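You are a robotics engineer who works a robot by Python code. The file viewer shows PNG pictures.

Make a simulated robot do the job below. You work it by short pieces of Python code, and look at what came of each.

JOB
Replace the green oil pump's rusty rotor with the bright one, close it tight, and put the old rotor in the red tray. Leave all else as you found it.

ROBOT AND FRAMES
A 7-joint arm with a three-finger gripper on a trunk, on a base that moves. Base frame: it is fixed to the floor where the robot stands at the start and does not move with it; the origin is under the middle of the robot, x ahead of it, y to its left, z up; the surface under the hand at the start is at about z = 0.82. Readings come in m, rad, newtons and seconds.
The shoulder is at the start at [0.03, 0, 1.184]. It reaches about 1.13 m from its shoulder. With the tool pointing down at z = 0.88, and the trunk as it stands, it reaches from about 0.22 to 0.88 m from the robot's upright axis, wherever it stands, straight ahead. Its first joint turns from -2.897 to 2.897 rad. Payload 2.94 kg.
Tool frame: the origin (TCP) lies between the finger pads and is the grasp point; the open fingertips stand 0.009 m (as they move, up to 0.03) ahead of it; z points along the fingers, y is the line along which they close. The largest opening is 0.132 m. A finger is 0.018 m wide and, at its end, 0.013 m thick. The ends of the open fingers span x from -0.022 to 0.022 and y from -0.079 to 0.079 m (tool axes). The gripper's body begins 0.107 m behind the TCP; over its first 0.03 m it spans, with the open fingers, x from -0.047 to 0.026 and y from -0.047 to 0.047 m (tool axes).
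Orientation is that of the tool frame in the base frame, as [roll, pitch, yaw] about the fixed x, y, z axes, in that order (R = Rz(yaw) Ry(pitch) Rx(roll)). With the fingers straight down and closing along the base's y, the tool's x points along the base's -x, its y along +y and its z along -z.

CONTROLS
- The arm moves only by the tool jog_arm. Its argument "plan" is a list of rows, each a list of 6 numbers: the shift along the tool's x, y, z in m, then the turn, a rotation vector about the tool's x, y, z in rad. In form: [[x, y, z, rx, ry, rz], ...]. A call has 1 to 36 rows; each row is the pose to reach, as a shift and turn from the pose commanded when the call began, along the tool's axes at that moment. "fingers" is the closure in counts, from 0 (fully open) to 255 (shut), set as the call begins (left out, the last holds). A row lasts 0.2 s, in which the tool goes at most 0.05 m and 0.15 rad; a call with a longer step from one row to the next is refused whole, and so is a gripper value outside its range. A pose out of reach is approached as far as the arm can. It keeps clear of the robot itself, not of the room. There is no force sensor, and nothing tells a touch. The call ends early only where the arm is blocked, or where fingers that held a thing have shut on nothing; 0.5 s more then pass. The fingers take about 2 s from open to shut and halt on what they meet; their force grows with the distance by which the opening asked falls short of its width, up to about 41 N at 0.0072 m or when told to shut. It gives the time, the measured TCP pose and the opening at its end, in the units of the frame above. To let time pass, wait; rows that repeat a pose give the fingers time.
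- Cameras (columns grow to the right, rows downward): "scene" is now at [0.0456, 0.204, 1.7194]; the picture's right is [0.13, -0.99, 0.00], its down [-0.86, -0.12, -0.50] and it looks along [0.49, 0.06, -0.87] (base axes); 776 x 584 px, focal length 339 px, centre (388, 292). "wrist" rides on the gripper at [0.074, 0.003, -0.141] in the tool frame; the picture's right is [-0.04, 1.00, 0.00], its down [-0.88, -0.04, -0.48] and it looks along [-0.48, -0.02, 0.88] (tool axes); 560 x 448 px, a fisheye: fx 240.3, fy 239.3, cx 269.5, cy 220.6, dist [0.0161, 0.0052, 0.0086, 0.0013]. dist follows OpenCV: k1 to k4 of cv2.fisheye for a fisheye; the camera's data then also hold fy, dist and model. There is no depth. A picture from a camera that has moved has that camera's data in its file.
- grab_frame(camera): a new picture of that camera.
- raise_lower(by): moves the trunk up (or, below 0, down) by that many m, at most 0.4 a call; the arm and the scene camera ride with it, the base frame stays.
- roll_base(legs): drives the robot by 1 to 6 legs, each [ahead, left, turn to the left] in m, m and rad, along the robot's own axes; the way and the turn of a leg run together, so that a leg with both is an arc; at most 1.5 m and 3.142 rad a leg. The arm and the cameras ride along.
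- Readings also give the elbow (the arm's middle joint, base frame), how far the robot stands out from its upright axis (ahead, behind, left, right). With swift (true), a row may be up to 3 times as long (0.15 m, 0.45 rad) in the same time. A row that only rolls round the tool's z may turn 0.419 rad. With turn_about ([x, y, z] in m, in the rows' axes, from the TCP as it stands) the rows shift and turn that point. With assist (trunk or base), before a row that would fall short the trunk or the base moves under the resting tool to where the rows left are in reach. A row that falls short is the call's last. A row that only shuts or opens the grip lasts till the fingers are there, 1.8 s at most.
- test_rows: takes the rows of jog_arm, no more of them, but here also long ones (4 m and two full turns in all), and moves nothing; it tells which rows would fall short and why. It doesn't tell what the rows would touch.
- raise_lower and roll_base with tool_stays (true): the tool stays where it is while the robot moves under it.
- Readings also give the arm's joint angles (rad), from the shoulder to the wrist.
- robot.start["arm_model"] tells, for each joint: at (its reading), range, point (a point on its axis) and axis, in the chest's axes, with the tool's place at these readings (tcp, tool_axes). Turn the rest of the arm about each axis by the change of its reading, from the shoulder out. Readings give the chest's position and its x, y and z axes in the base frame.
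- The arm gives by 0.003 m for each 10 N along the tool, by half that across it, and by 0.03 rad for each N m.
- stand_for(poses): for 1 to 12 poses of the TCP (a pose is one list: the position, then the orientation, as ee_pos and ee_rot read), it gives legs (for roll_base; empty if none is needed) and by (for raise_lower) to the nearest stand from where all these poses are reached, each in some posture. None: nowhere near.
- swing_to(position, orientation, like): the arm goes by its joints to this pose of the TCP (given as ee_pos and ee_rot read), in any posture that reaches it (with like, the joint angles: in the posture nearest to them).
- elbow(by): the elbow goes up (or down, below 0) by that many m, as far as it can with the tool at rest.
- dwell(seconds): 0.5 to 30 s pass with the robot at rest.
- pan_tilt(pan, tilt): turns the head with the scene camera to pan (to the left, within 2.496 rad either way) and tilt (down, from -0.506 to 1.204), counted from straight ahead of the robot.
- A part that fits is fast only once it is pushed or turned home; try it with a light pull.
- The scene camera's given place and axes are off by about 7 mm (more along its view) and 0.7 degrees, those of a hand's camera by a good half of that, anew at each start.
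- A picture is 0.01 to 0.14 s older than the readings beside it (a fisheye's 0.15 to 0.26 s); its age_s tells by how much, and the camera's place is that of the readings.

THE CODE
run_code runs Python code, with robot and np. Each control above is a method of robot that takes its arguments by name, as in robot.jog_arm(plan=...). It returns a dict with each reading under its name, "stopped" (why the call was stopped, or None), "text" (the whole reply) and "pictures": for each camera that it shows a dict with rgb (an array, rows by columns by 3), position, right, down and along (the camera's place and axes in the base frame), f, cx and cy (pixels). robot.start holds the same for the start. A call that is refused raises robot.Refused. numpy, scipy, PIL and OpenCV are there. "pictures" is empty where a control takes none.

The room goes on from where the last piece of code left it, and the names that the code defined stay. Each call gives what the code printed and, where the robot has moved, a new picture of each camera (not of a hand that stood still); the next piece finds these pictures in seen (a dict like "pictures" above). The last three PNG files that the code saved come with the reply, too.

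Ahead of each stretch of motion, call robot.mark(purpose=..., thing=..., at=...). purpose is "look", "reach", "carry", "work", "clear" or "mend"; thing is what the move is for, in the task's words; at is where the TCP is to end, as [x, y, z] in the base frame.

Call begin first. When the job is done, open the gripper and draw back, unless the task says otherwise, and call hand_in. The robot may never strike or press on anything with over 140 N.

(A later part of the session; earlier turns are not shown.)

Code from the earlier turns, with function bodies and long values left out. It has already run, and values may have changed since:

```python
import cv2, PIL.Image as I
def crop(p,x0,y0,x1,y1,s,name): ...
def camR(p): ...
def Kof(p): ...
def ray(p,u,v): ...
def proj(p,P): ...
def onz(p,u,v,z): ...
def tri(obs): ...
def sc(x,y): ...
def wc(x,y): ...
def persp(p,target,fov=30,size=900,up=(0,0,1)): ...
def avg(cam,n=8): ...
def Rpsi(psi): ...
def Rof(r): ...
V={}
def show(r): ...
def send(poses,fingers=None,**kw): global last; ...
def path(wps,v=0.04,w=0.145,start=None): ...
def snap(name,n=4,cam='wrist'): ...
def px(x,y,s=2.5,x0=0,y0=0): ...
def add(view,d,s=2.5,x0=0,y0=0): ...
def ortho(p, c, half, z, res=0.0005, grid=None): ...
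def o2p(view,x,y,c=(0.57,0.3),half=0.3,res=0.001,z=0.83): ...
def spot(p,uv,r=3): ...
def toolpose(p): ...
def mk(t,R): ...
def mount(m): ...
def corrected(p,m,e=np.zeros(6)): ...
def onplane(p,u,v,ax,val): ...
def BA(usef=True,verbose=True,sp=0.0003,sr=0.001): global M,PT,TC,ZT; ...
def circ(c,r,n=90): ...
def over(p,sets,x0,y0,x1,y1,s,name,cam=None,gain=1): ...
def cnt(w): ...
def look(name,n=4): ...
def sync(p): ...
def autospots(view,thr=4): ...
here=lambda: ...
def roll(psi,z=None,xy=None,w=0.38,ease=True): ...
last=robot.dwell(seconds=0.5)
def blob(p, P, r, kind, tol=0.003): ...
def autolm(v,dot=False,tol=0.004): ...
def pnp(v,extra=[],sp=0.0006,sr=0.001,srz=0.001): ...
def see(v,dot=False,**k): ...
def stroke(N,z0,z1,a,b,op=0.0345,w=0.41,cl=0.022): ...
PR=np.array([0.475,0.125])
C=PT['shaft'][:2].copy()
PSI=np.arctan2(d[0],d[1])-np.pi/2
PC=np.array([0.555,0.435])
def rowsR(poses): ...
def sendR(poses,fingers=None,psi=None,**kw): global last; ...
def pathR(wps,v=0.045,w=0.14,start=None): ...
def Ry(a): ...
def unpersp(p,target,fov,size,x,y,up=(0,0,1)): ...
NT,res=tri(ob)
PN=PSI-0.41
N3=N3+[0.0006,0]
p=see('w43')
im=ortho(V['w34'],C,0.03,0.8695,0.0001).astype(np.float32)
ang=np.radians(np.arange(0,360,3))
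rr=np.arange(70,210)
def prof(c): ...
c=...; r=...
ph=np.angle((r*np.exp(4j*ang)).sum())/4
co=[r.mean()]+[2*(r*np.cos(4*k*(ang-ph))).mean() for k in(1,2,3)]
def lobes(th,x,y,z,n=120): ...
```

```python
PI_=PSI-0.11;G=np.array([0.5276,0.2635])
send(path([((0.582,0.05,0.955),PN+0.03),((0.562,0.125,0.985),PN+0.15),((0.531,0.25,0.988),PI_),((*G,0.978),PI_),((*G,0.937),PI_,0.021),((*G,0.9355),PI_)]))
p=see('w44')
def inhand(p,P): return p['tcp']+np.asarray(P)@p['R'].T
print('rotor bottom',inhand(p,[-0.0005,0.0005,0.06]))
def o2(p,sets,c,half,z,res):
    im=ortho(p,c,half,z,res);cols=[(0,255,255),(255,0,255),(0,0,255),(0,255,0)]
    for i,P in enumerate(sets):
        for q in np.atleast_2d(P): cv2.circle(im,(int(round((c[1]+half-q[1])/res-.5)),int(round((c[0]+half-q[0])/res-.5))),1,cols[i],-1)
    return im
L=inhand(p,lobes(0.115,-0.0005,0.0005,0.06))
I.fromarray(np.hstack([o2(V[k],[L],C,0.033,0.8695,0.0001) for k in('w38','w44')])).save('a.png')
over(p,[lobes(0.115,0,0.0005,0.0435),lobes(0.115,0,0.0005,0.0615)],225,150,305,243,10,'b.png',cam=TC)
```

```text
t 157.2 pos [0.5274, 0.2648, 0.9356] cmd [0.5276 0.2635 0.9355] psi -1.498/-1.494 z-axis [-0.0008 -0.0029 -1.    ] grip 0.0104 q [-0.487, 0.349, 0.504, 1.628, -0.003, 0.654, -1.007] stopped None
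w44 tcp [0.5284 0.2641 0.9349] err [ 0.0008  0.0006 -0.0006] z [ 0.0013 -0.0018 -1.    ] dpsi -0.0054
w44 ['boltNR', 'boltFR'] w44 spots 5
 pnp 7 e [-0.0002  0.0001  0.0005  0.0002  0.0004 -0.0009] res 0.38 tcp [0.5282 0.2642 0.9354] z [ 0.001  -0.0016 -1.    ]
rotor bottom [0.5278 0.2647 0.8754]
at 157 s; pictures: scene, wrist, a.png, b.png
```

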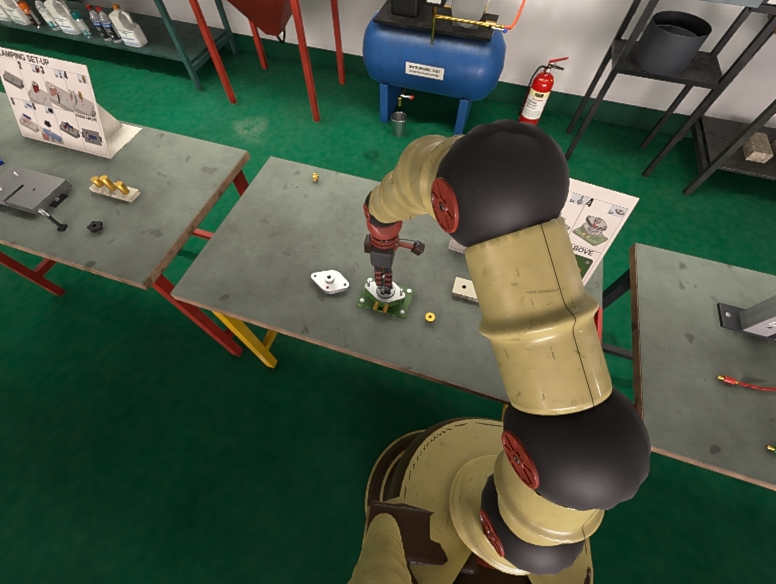

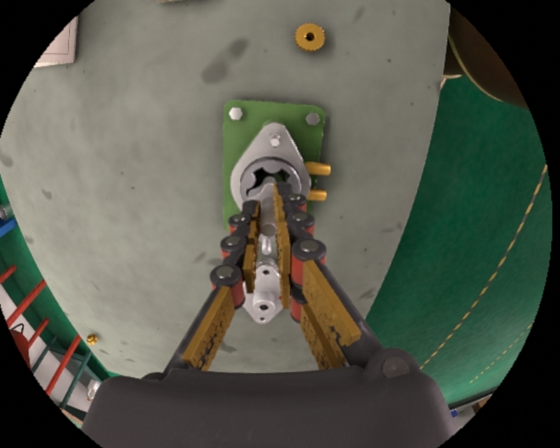

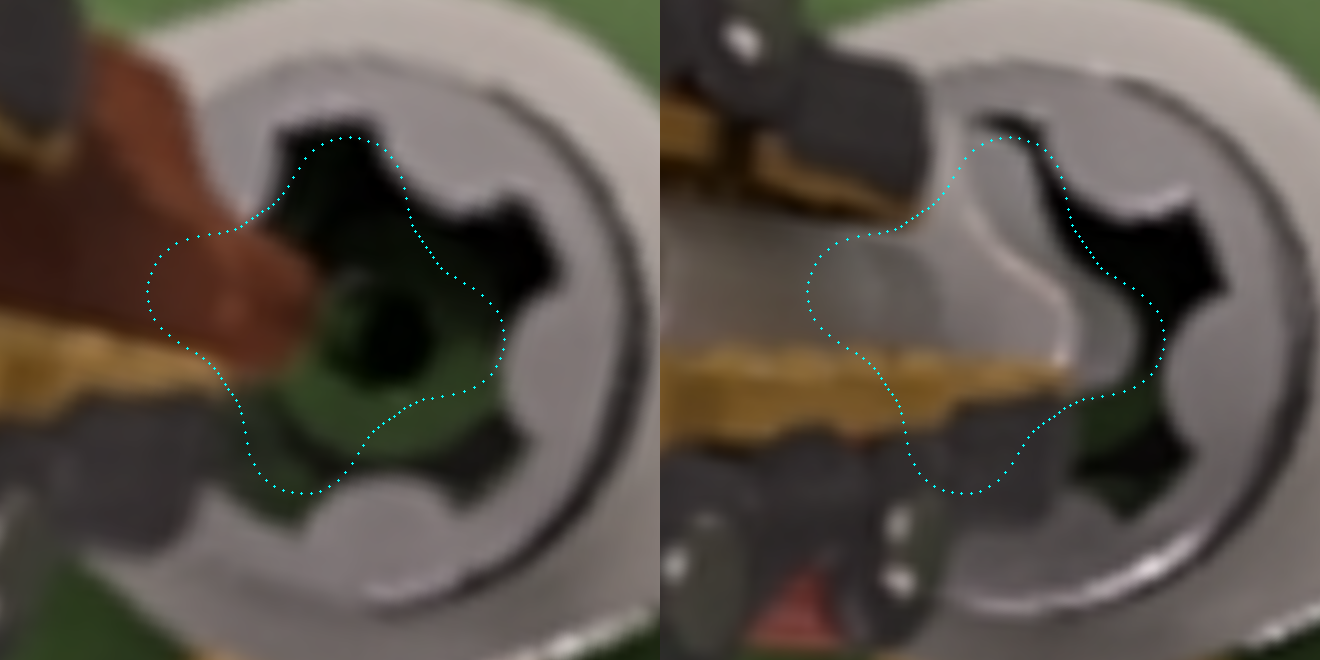

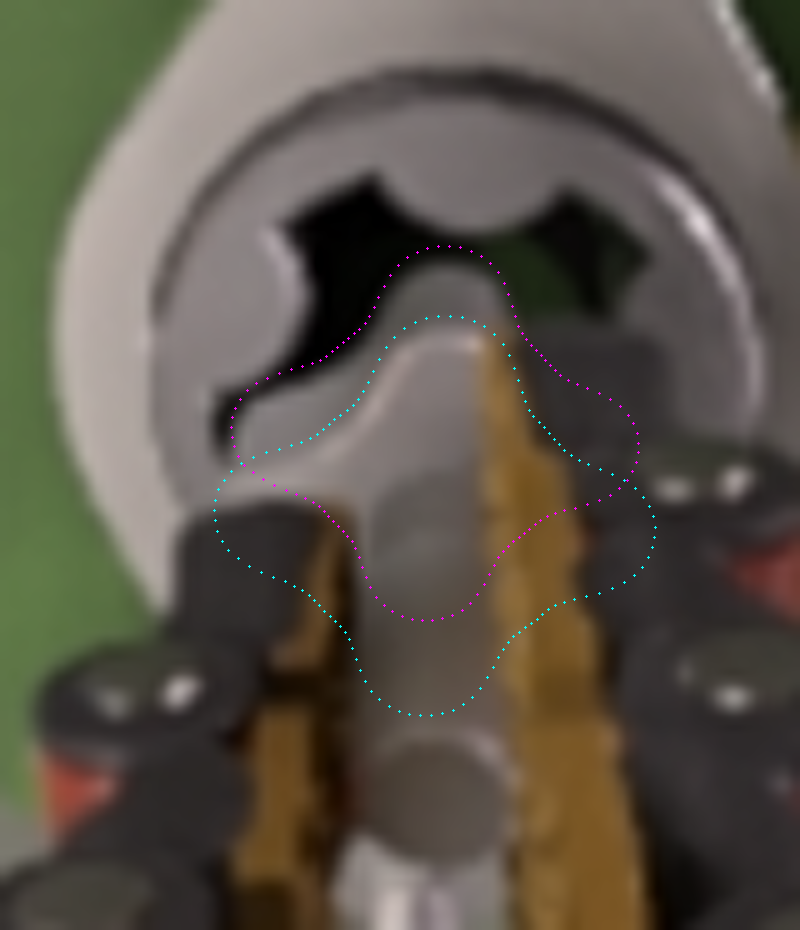

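```python
G=G+[-0.0013,-0.0004]
send(path([((*G,0.933),PI_),((*G,0.924),PI_,0.003),((*G,0.9235),PI_)]))
p=see('w45');print('rotor bottom',inhand(p,[-0.0005,0.0005,0.06]))
I.fromarray(np.hstack([over(V[k],[lobes(0.115,0,0.0005,0.0435)],225,150,305,243,8,None,cam=TC) for k in('w44','w45')])).save('b.png')
```

```text
t 158.3 pos [0.5256, 0.2642, 0.9255] cmd [0.5263 0.2631 0.9235] psi -1.497/-1.494 z-axis [ 0.0012 -0.0051 -1.    ] grip 0.0104 q [-0.49, 0.36, 0.517, 1.63, -0.005, 0.632, -1.002] stopped None
w45 tcp [0.5268 0.2642 0.9244] err [0.0005 0.0011 0.0009] z [ 0.0015 -0.0038 -1.    ] dpsi -0.0036
w45 ['boltNR', 'boltFR'] w45 spots 5
 pnp 7 e [-0.0011 -0.0002  0.0003  0.0001  0.0002 -0.0001] res 0.42 tcp [0.5258 0.2641 0.9247] z [ 0.0013 -0.0036 -1.    ]
rotor bottom [0.5254 0.2644 0.8647]
at 158 s; pictures: scene, wrist, b.png
```

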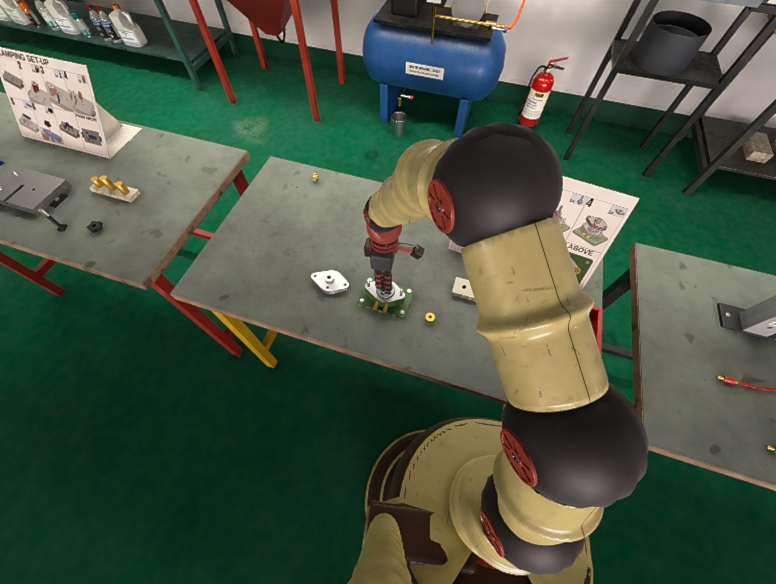

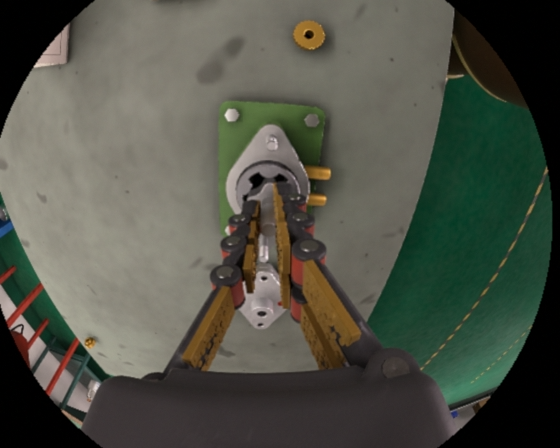

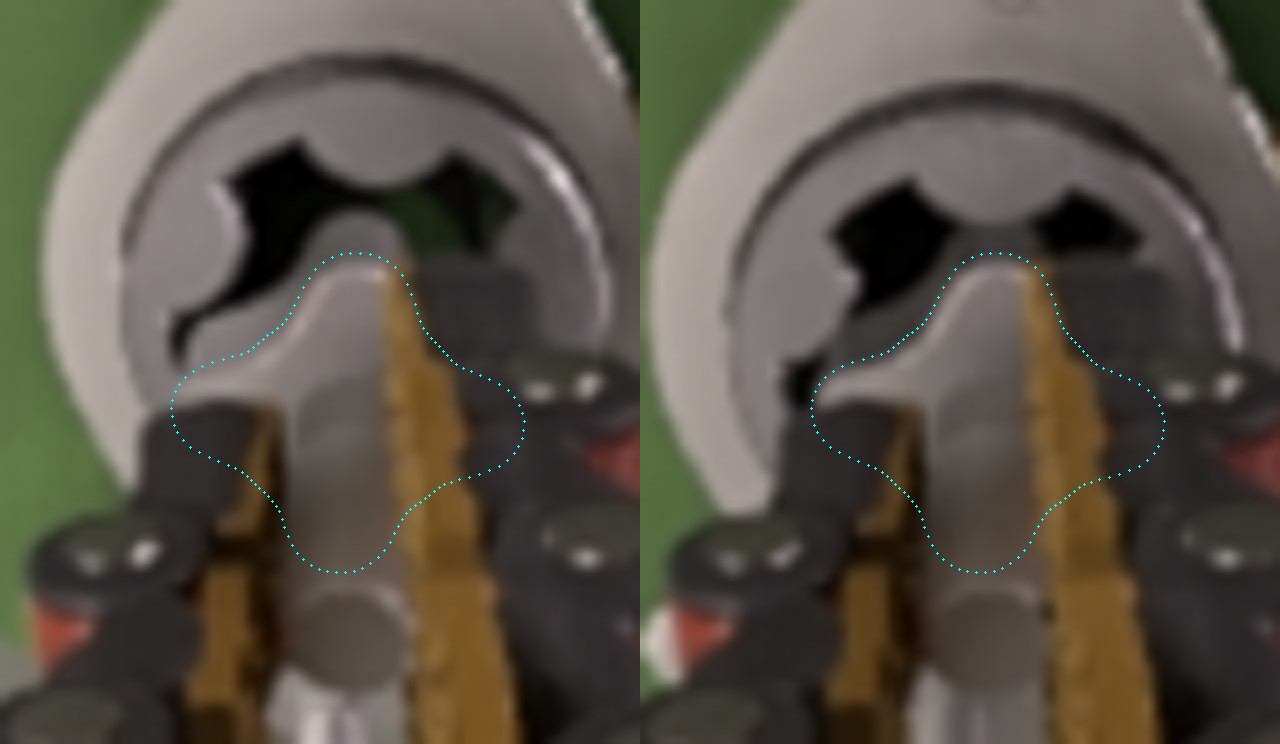

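```python
G=G+[0.0007,0]
robot.mark(purpose='work',thing="press the bright rotor home",at=[*C,0.912])
send(path([((*G,0.9095),PI_,0.003),((*G,0.909),PI_)]))
p=see('w46');print('rotor bottom',inhand(p,[-0.0005,0.0005,0.06]))
I.fromarray(np.hstack([over(V[k],[lobes(0.115,0,0.0005,0.0435)],225,150,305,243,8,None,cam=TC) for k in('w45','w46')])).save('b.png')
```

```text
t 159.7 pos [0.5262, 0.2643, 0.9132] cmd [0.527  0.2631 0.909 ] psi -1.498/-1.494 z-axis [ 0.0014 -0.0031 -1.    ] grip 0.0104 q [-0.489, 0.377, 0.525, 1.621, -0.003, 0.611, -1.007] stopped None
w46 tcp [0.5272 0.2638 0.9122] err [0.0002 0.0007 0.0032] z [ 0.0031 -0.0021 -1.    ] dpsi -0.0049
w46 ['boltNR', 'boltFR'] w46 spots 5
 pnp 7 e [-0.001  -0.0003  0.001   0.0002  0.0002 -0.0003] res 0.50 tcp [0.5262 0.2634 0.9132] z [ 0.0029 -0.002  -1.    ]
rotor bottom [0.526  0.2639 0.8532]
at 160 s; pictures: scene, wrist, b.png
```

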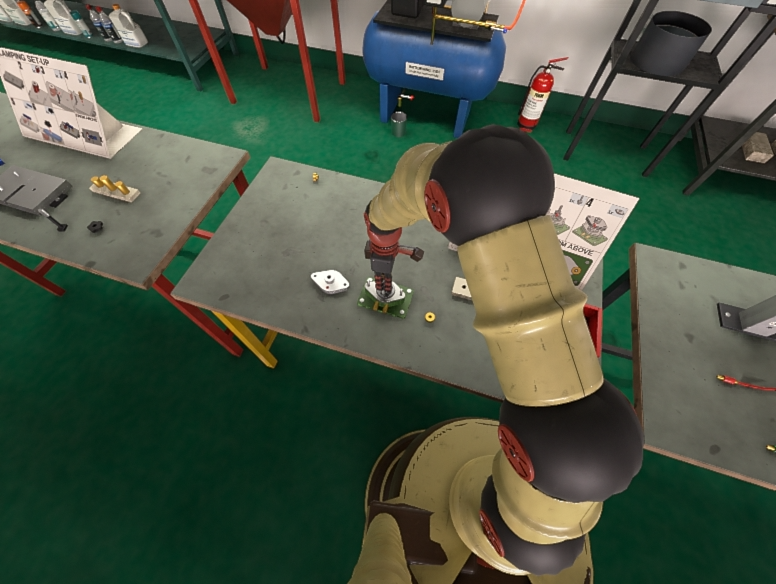

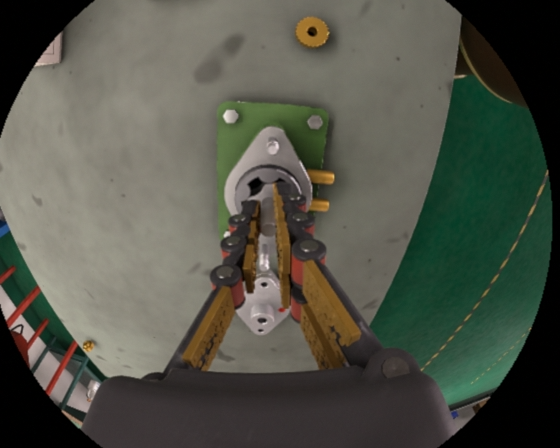

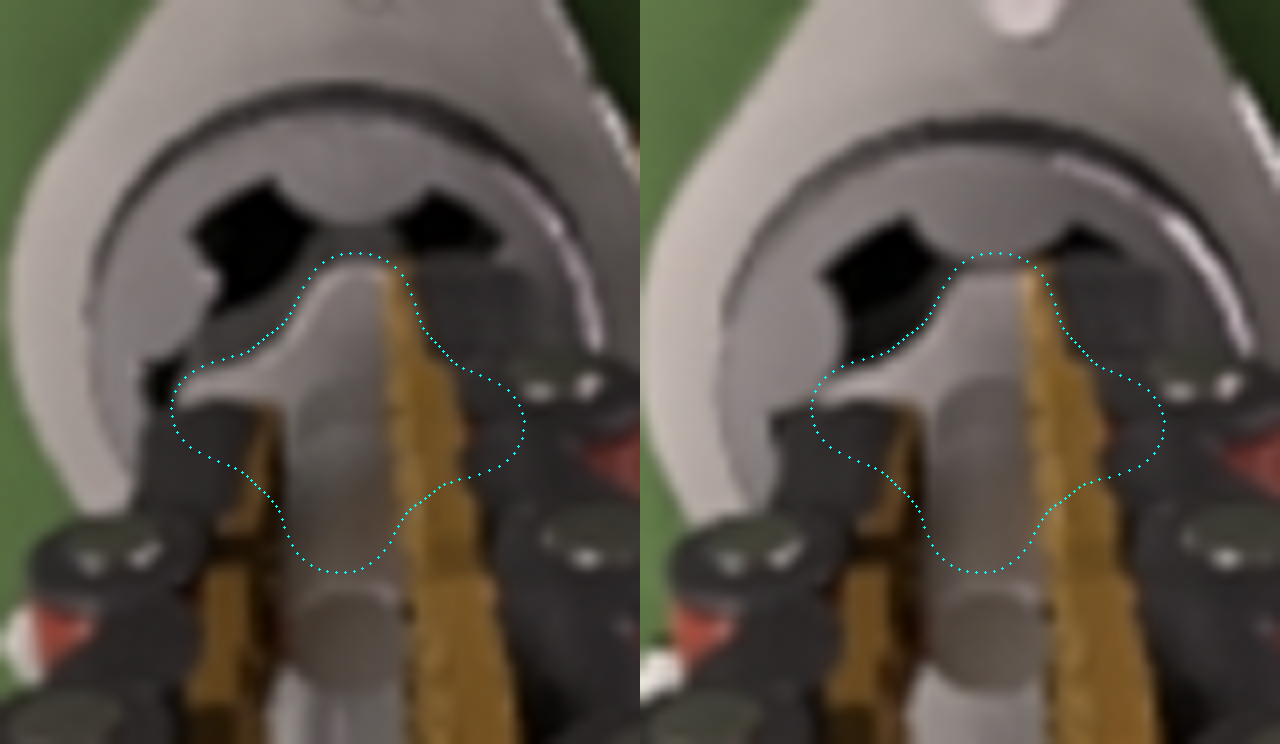

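```python
robot.mark(purpose='clear',thing="the bright rotor",at=[*C,0.955])
send([(np.array([*G,0.911]),PI_)],fingers=cnt(0.042))
robot.mark(purpose='reach',thing="the pump's cover",at=[*PC,0.869])
send(path([((*G,0.95),PI_),((0.529,0.28,0.96),PI_+0.03),((0.5407,0.343,0.956),PSI),((0.541,0.3445,0.956),PSI)]))
p=see('w47')
I.fromarray(np.hstack([ortho(V[k],C,0.04,0.8695,0.00012) for k in('w34','w47')])).save('a.png')
I.fromarray(ortho(p,PC,0.07,0.8355,0.0002)).save('b.png')
```

```text
t 160.8 pos [0.525, 0.2633, 0.9113] cmd [0.527  0.2631 0.911 ] psi -1.490/-1.494 z-axis [ 0.0015 -0.0011 -1.    ] grip 0.0415 q [-0.489, 0.377, 0.527, 1.623, -0.003, 0.609, -0.997] stopped None
t 162.2 pos [0.5401, 0.3447, 0.9568] cmd [0.541  0.3445 0.956 ] psi -1.381/-1.384 z-axis [-0.0043  0.0019 -1.    ] grip 0.0415 q [-0.592, 0.435, 0.445, 1.492, 0.003, 0.768, -0.792] stopped None
w47 tcp [0.5405 0.3448 0.9574] err [-0.0005  0.0003  0.0014] z [-0.005  0.001 -1.   ] dpsi 0.0014
w47 ['boltNL', 'boltFL', 'boltNR', 'boltFR'] w47 spots 4
 pnp 8 e [-0.0006  0.0003 -0.0006  0.0001  0.0002 -0.0011] res 0.24 tcp [0.5399 0.3451 0.9568] z [-0.0052  0.0011 -1.    ]
at 162 s; pictures: scene, wrist, a.png, b.png
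```

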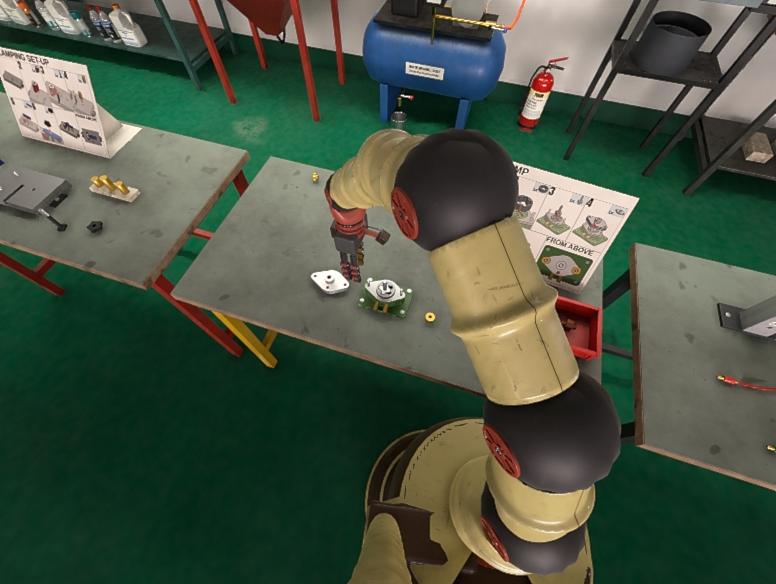

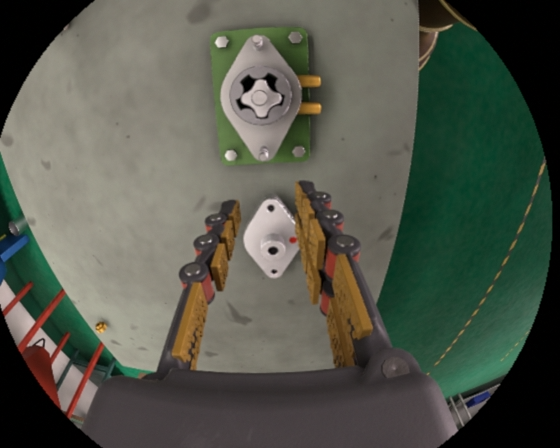

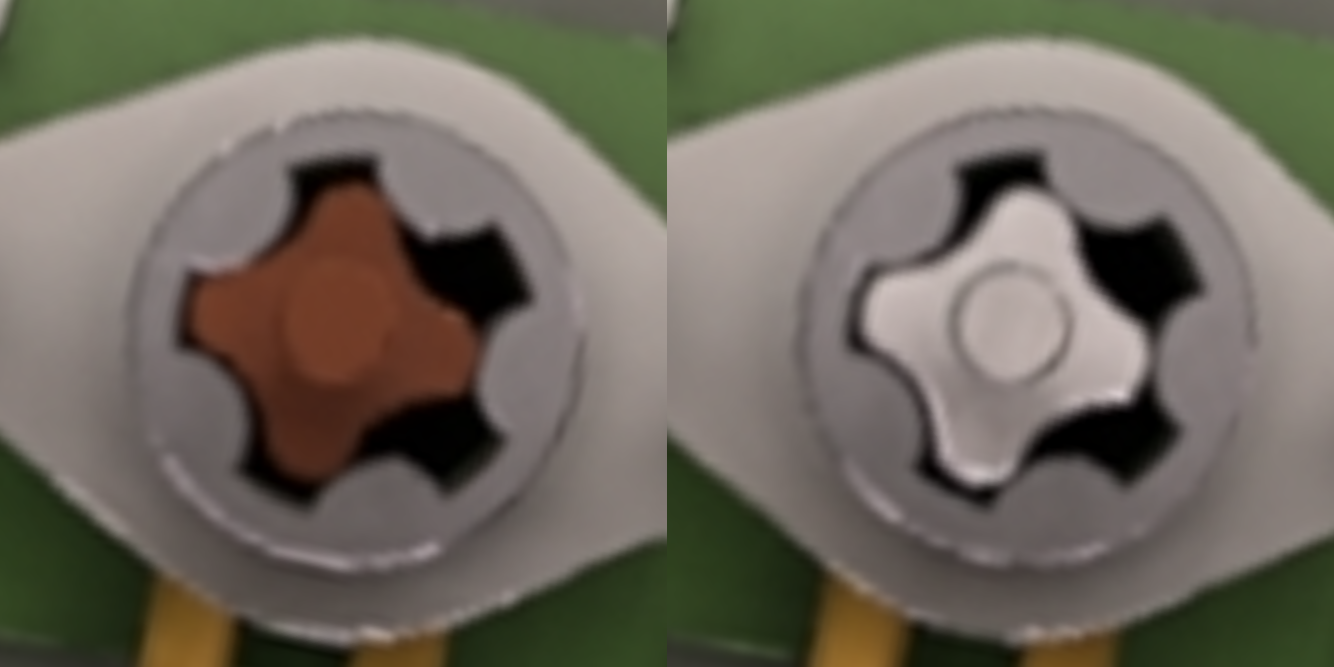

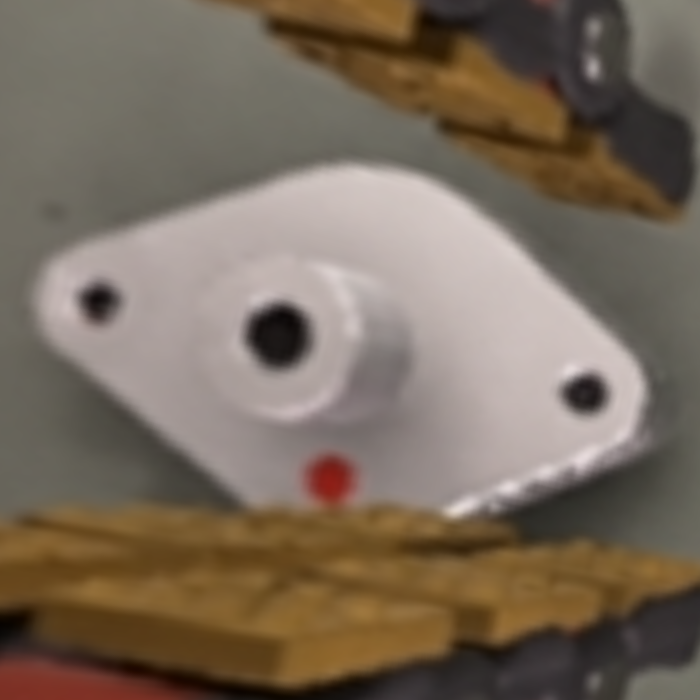

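```python
PC2=np.array([0.5558,0.4356])
send(path([((0.549,0.395,0.94),PSI),((0.555,0.431,0.915),PSI),((*PC2,0.895),PSI),((*PC2,0.8705),PSI),((*PC2,0.869),PSI)],v=0.045))
p=see('w48')
if np.linalg.norm(p['tcp'][:2]-[0.5553,0.4363])<0.0016:
    send(here(),fingers=cnt(0.025));p=see('w49')
I.fromarray(np.hstack([over(k,[],215,120,325,275,6,None) for k in (V['w33'],p)])).save('b.png')
```

```text
t 163.8 pos [0.5555, 0.4374, 0.8687] cmd [0.5558 0.4356 0.869 ] psi -1.381/-1.384 z-axis [-0.0024  0.0015 -1.    ] grip 0.0415 q [-0.689, 0.7, 0.422, 1.262, 0.005, 0.752, -0.695] stopped None
w48 tcp [0.5557 0.4368 0.8685] err [-0.0001  0.0012 -0.0005] z [-0.0047  0.0005 -1.    ] dpsi 0.0024
w48 ['boltNL', 'boltFL'] w48 spots 5
 pnp 7 e [ 0.0015  0.0005 -0.0001  0.0004 -0.0001  0.0002] res 0.44 tcp [0.5572 0.4374 0.8684] z [-0.0046  0.0009 -1.    ]
at 164 s; pictures: scene, wrist, b.png
```

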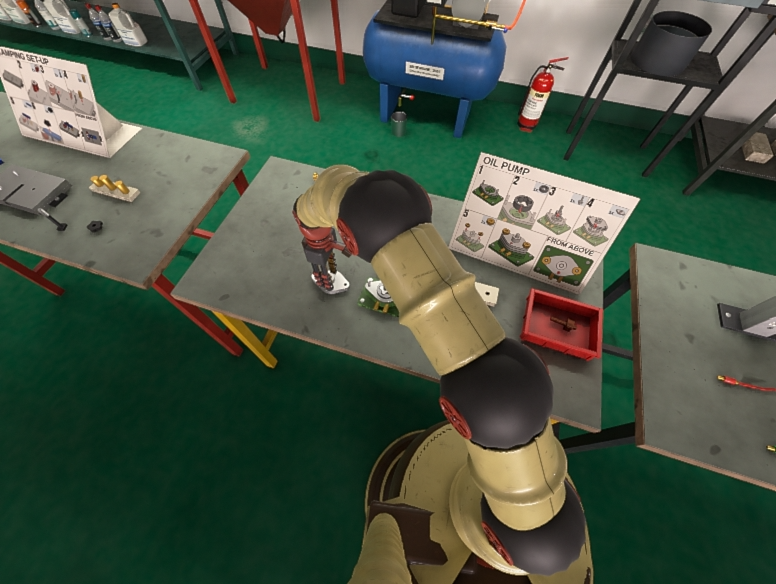

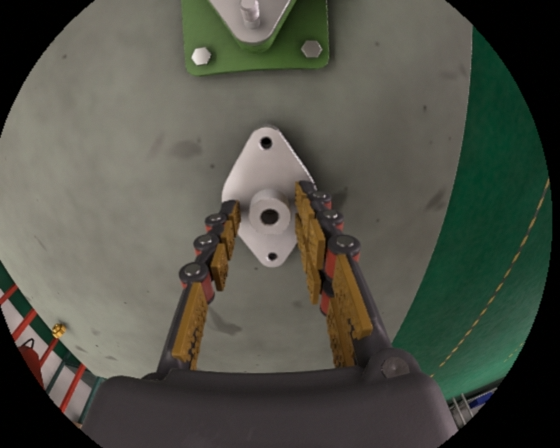

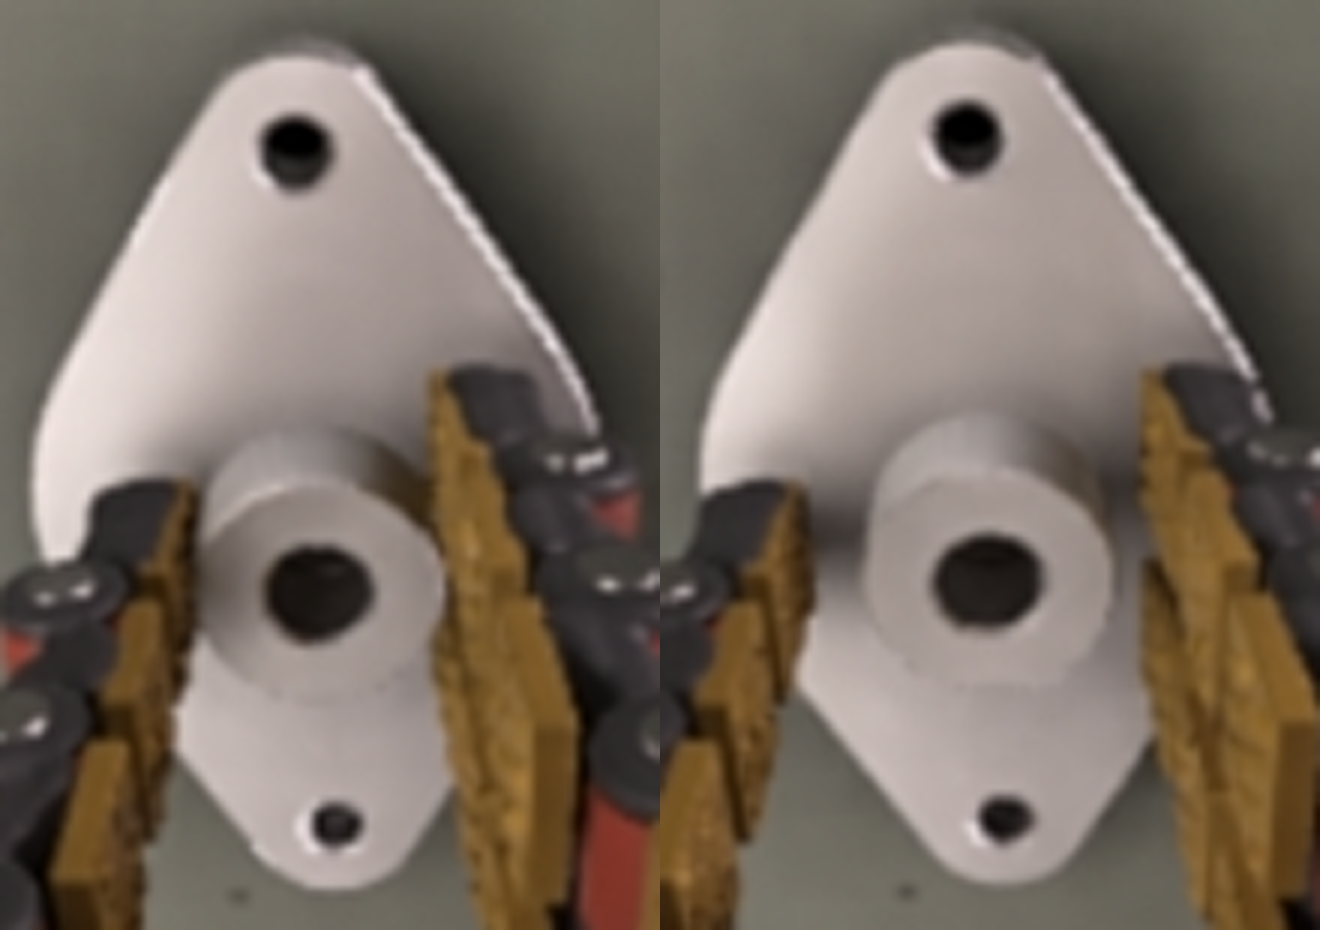

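```python
PC2=PC2+[-0.0012,-0.0014]
send([(np.array([*PC2,0.869]),PSI)],fingers=cnt(0.025))
assert 0.027<last['grip_width']<0.0305
robot.mark(purpose='carry',thing="the pump's cover, onto the pump",at=[*C,0.913])
G=C+[0.0,-0.0005]
send(path([((*PC2,0.878),PSI),((*PC2,0.915),PSI),((0.552,0.417,0.953),PSI),((0.545,0.38,0.982),PSI),((0.529,0.278,0.986),PSI),((*G,0.978),PSI),((*G,0.9715),PSI),((*G,0.971),PSI)]))
p=see('w50')
I.fromarray(np.hstack([over(V[k],[],215,105,325,275,6,None) for k in ('w31','w50')])).save('b.png')
```

```text
t 165.2 pos [0.5553, 0.4349, 0.8698] cmd [0.5546 0.4342 0.869 ] psi -1.382/-1.384 z-axis [-0.0029 -0.0015 -1.    ] grip 0.0295 q [-0.691, 0.695, 0.426, 1.267, 0.002, 0.749, -0.693] stopped None
t 167.9 pos [0.5264, 0.2646, 0.9711] cmd [0.5264 0.2637 0.971 ] psi -1.382/-1.384 z-axis [-0.001  -0.0019 -1.    ] grip 0.0295 q [-0.49, 0.291, 0.496, 1.632, -0.002, 0.717, -0.89] stopped None
w50 tcp [0.5253 0.2655 0.9715] err [-0.0011  0.0018  0.0005] z [ 0.0002 -0.0022 -1.    ] dpsi -0.0020
w50 ['boltNR', 'boltFR'] w50 spots 6
 pnp 8 e [ 0.0008  0.0001 -0.0003  0.0001 -0.0001 -0.0009] res 0.35 tcp [0.5261 0.2656 0.9713] z [ 0.0004 -0.0021 -1.    ]
at 168 s; pictures: scene, wrist, b.png
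```

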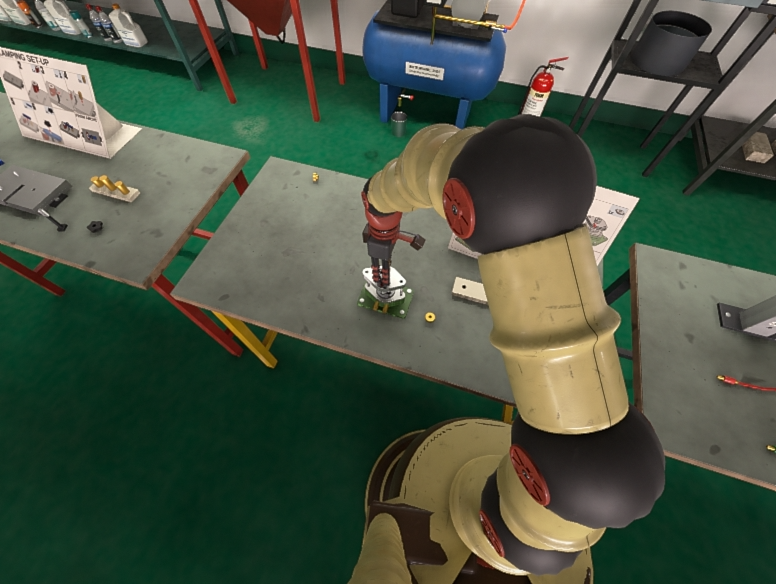

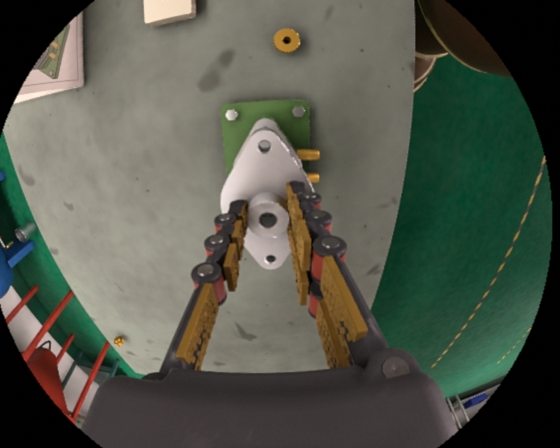

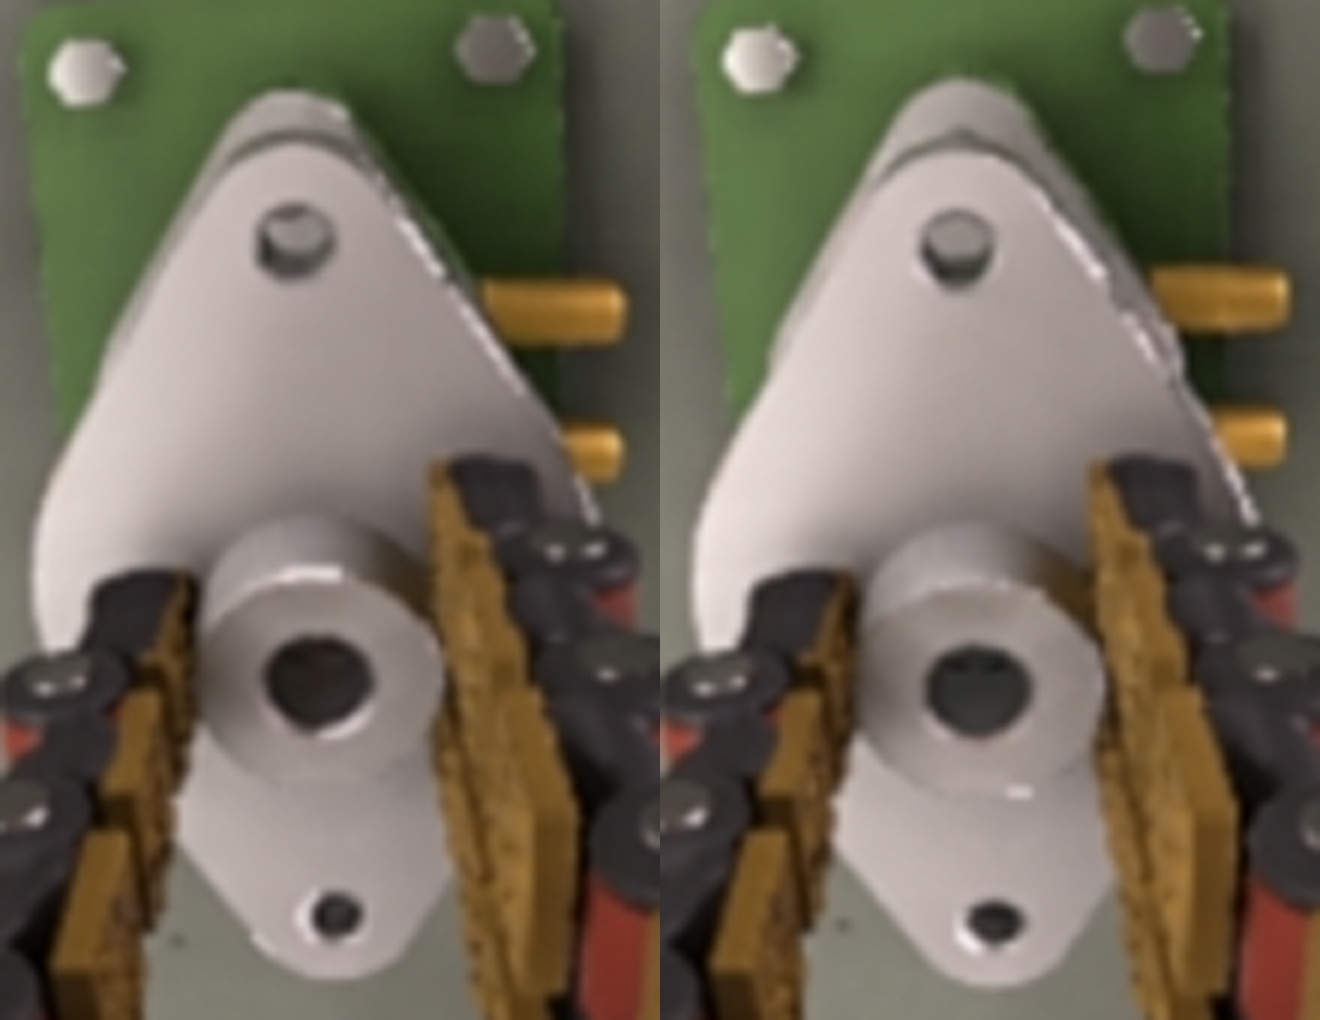

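```python
G=G+[0,-0.0022]
send(path([((*G,0.965),PSI),((*G,0.9595),PSI),((*G,0.959),PSI)]))
p=see('w51');CO=V['w29']['R'].T@(np.array([*C,0.8695])-V['w29']['tcp'])+[-0.001,0,0];print(CO,inhand(p,CO),C)
I.fromarray(np.hstack([over(V[k],[],215,105,325,275,6,None) for k in ('w30','w51')])).save('b.png')
```

```text
t 168.7 pos [0.5263, 0.2629, 0.9606] cmd [0.5264 0.2615 0.959 ] psi -1.382/-1.384 z-axis [-0.001  -0.0019 -1.    ] grip 0.0295 q [-0.485, 0.304, 0.506, 1.632, -0.002, 0.695, -0.895] stopped None
w51 tcp [0.5265 0.262  0.9596] err [0.0001 0.0004 0.0006] z [ 0.0017 -0.0008 -1.    ] dpsi -0.0001
w51 ['boltNR', 'boltFR'] w51 spots 7
 pnp 9 e [-0.0011  0.0002  0.0005  0.0004  0.0006 -0.0005] res 0.38 tcp [0.5254 0.2621 0.9601] z [ 0.0011 -0.0004 -1.    ]
[-0.0017 -0.0002  0.0448] [0.526  0.2638 0.9153] [0.5264 0.2642]
at 169 s; pictures: scene, wrist, b.png
```

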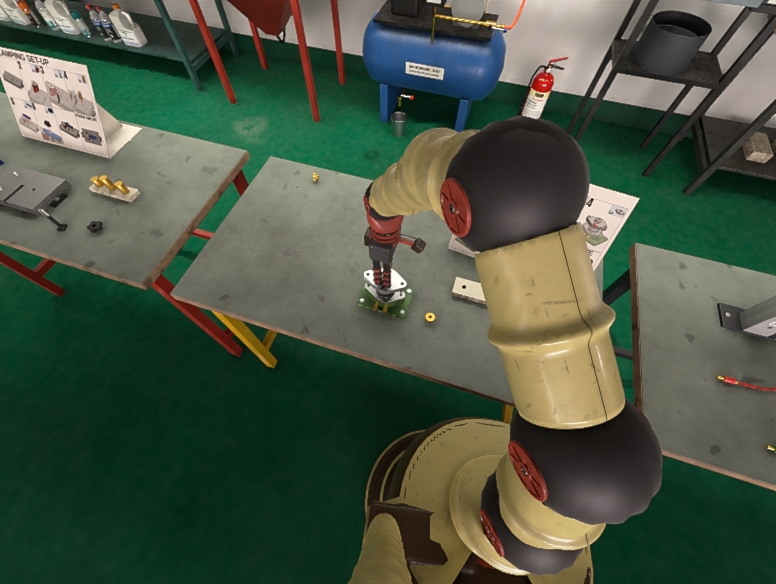

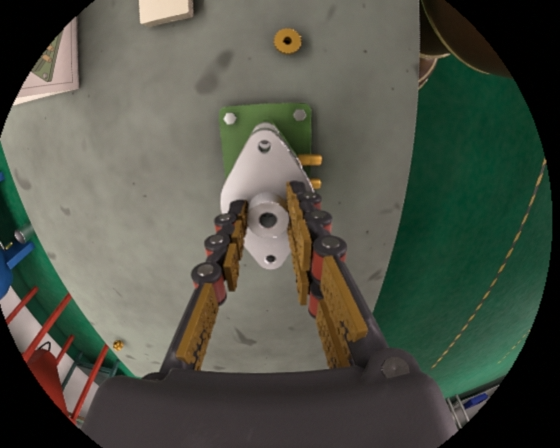

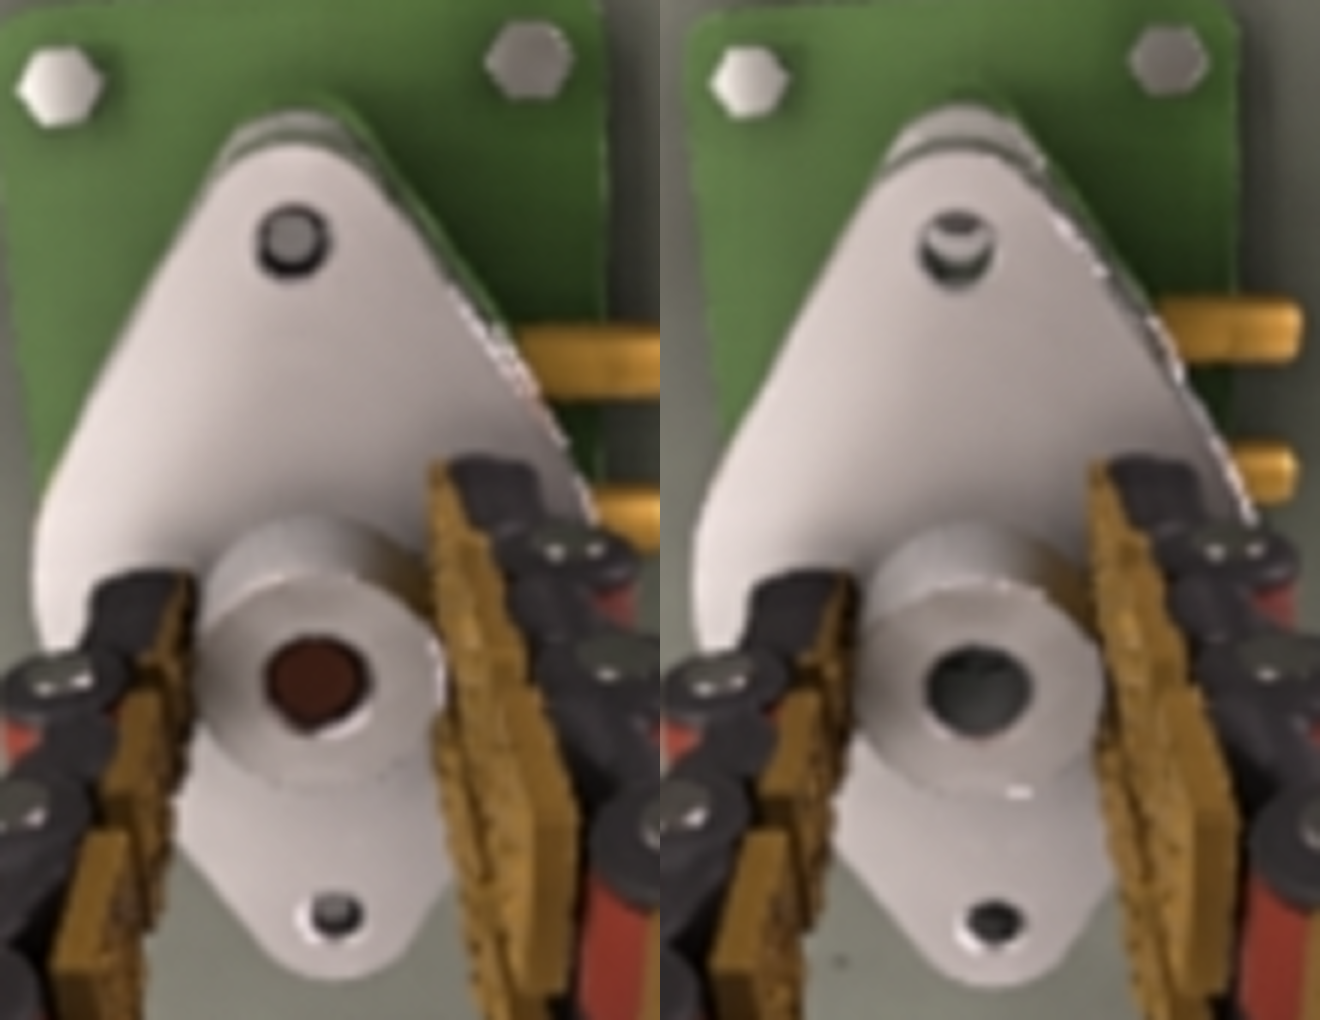

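```python
G=G+[0.0002,0.0003]
send(path([((*G,0.9505),PSI,0.003)]))
p=see('w52');print(inhand(p,CO))
if (last['ee_pos'][2]+toolpose(p)[0][2])/2<0.953:
    send(path([((*G,0.940),PSI,0.003)]));p=see('w53');print(inhand(p,CO))
I.fromarray(np.hstack([over(k,[],215,105,325,275,6,None) for k in (V['w52'],p)])).save('b.png')
```

```text
t 169.7 pos [0.527, 0.2617, 0.9508] cmd [0.5266 0.2618 0.9505] psi -1.382/-1.384 z-axis [-0.001  -0.0019 -1.    ] grip 0.0295 q [-0.485, 0.316, 0.515, 1.628, -0.002, 0.679, -0.895] stopped None
w52 tcp [0.5263 0.263  0.9494] err [-0.0002  0.0012 -0.0011] z [-0.0016 -0.0017 -1.    ] dpsi 0.0014
w52 ['boltNR', 'boltFR'] w52 spots 7
 pnp 9 e [-0.0006 -0.0007  0.0014  0.0002 -0.0002  0.0007] res 0.38 tcp [0.5258 0.2623 0.9509] z [-0.0014 -0.0016 -1.    ]
[0.5263 0.2639 0.9061]
t 170.9 pos [0.5273, 0.2625, 0.9399] cmd [0.5266 0.2618 0.94  ] psi -1.382/-1.384 z-axis [-0.001  -0.0019 -1.    ] grip 0.0295 q [-0.485, 0.328, 0.522, 1.625, -0.002, 0.661, -0.897] stopped None
w53 tcp [0.5267 0.2628 0.9391] err [ 0.0002  0.001  -0.0009] z [-0.0007 -0.0019 -1.    ] dpsi -0.0004
w53 ['boltNR', 'boltFR'] w53 spots 7
 pnp 9 e [-0.0007 -0.0003  0.0018  0.0006  0.     -0.0005] res 0.70 tcp [0.5261 0.2625 0.9409] z [-0.0007 -0.0013 -1.    ]
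[0.5266 0.2641 0.8961]
at 171 s; pictures: scene, wrist, b.png
```

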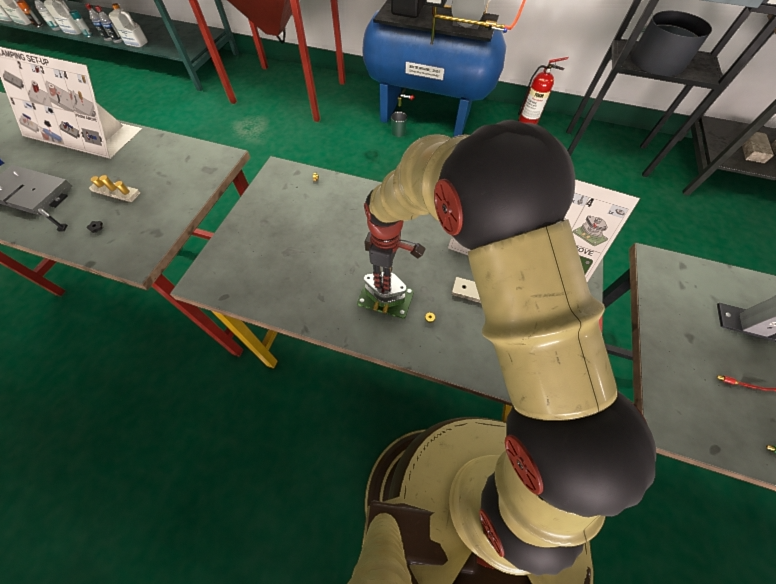

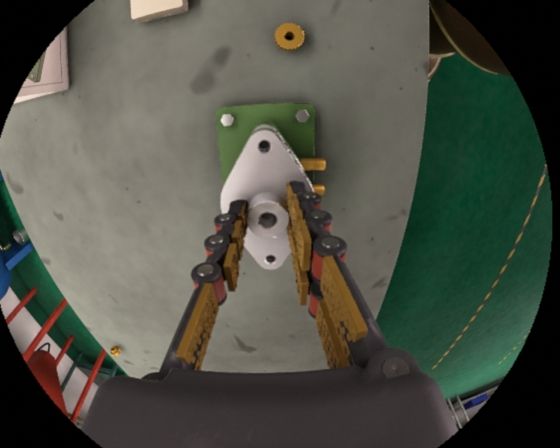

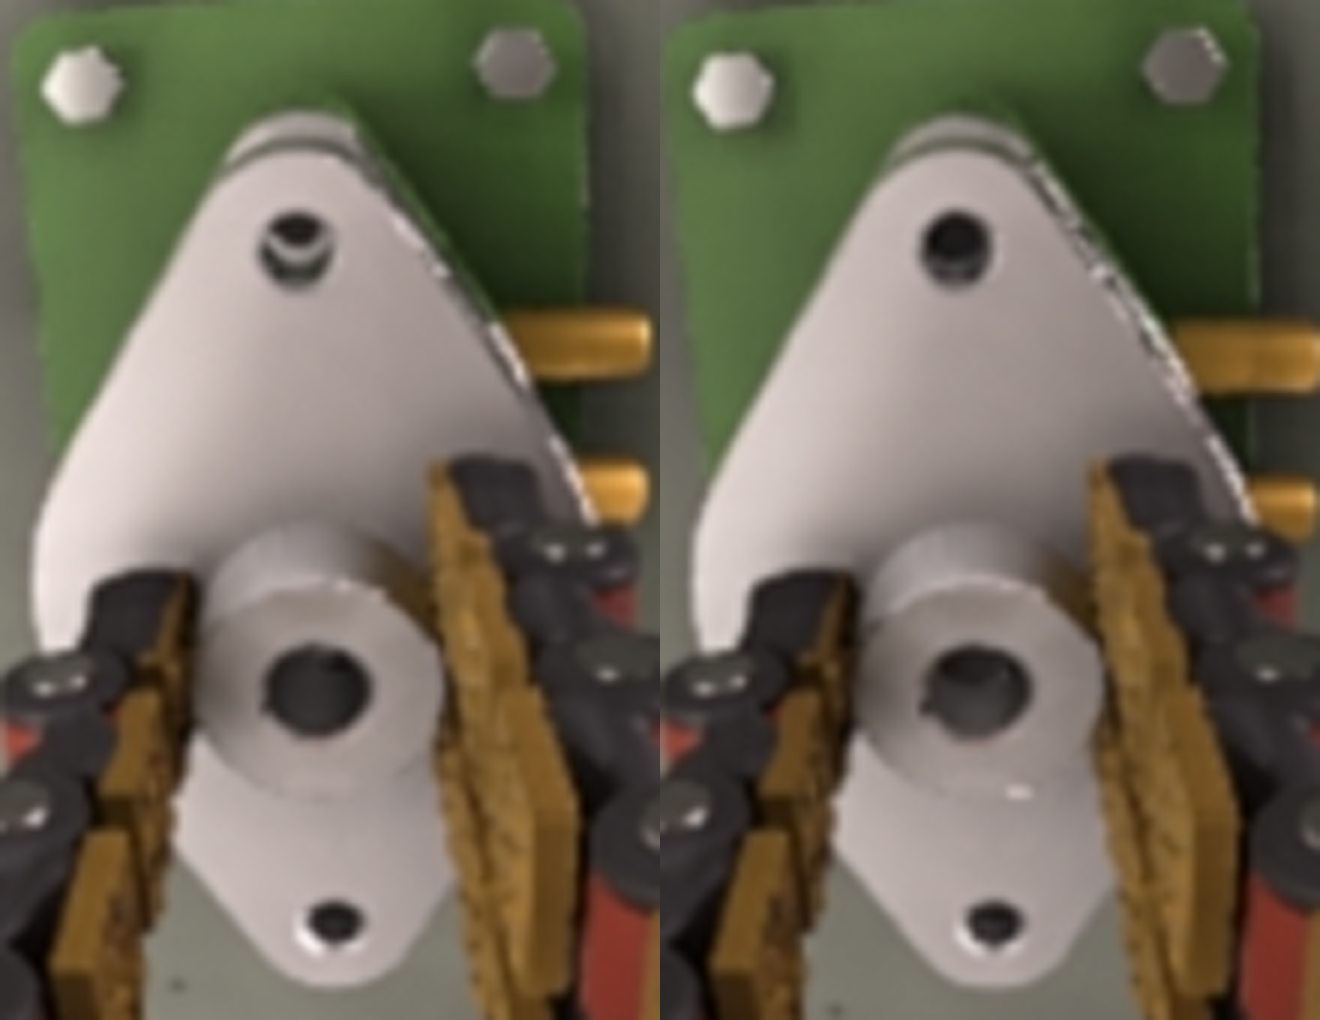

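```python
robot.mark(purpose='work',thing="press the pump's cover home",at=[*C,0.913])
send(path([((*G,0.925),PSI,0.0075),((*G,0.9105),PSI,0.004)]))
p=see('w54');print(inhand(p,CO))
I.fromarray(np.hstack([over(k,[],215,105,325,275,6,None) for k in (V['w29'],p)])).save('b.png')
I.fromarray(np.hstack([ortho(V[k],PR,0.025,0.8325,0.0001) for k in('w35','w44','w28')])).save('a.png')
```

```text
t 172.4 pos [0.5266, 0.2631, 0.9138] cmd [0.5266 0.2618 0.9105] psi -1.382/-1.384 z-axis [-0.001  -0.0019 -1.    ] grip 0.0295 q [-0.487, 0.365, 0.543, 1.613, 0.0, 0.616, -0.895] stopped None
w54 tcp [0.5258 0.2635 0.9143] err [-0.0008  0.0016  0.0038] z [ 0.0006  0.0008 -1.    ] dpsi -0.0001
w54 ['boltNR', 'boltFR'] w54 spots 6
 pnp 8 e [ 0.0001 -0.0009 -0.0005 -0.0004 -0.0003 -0.0003] res 0.45 tcp [0.5258 0.2626 0.9138] z [ 0.0009  0.0003 -1.    ]
[0.5264 0.2642 0.869 ]
at 172 s; pictures: scene, wrist, b.png, a.png
```

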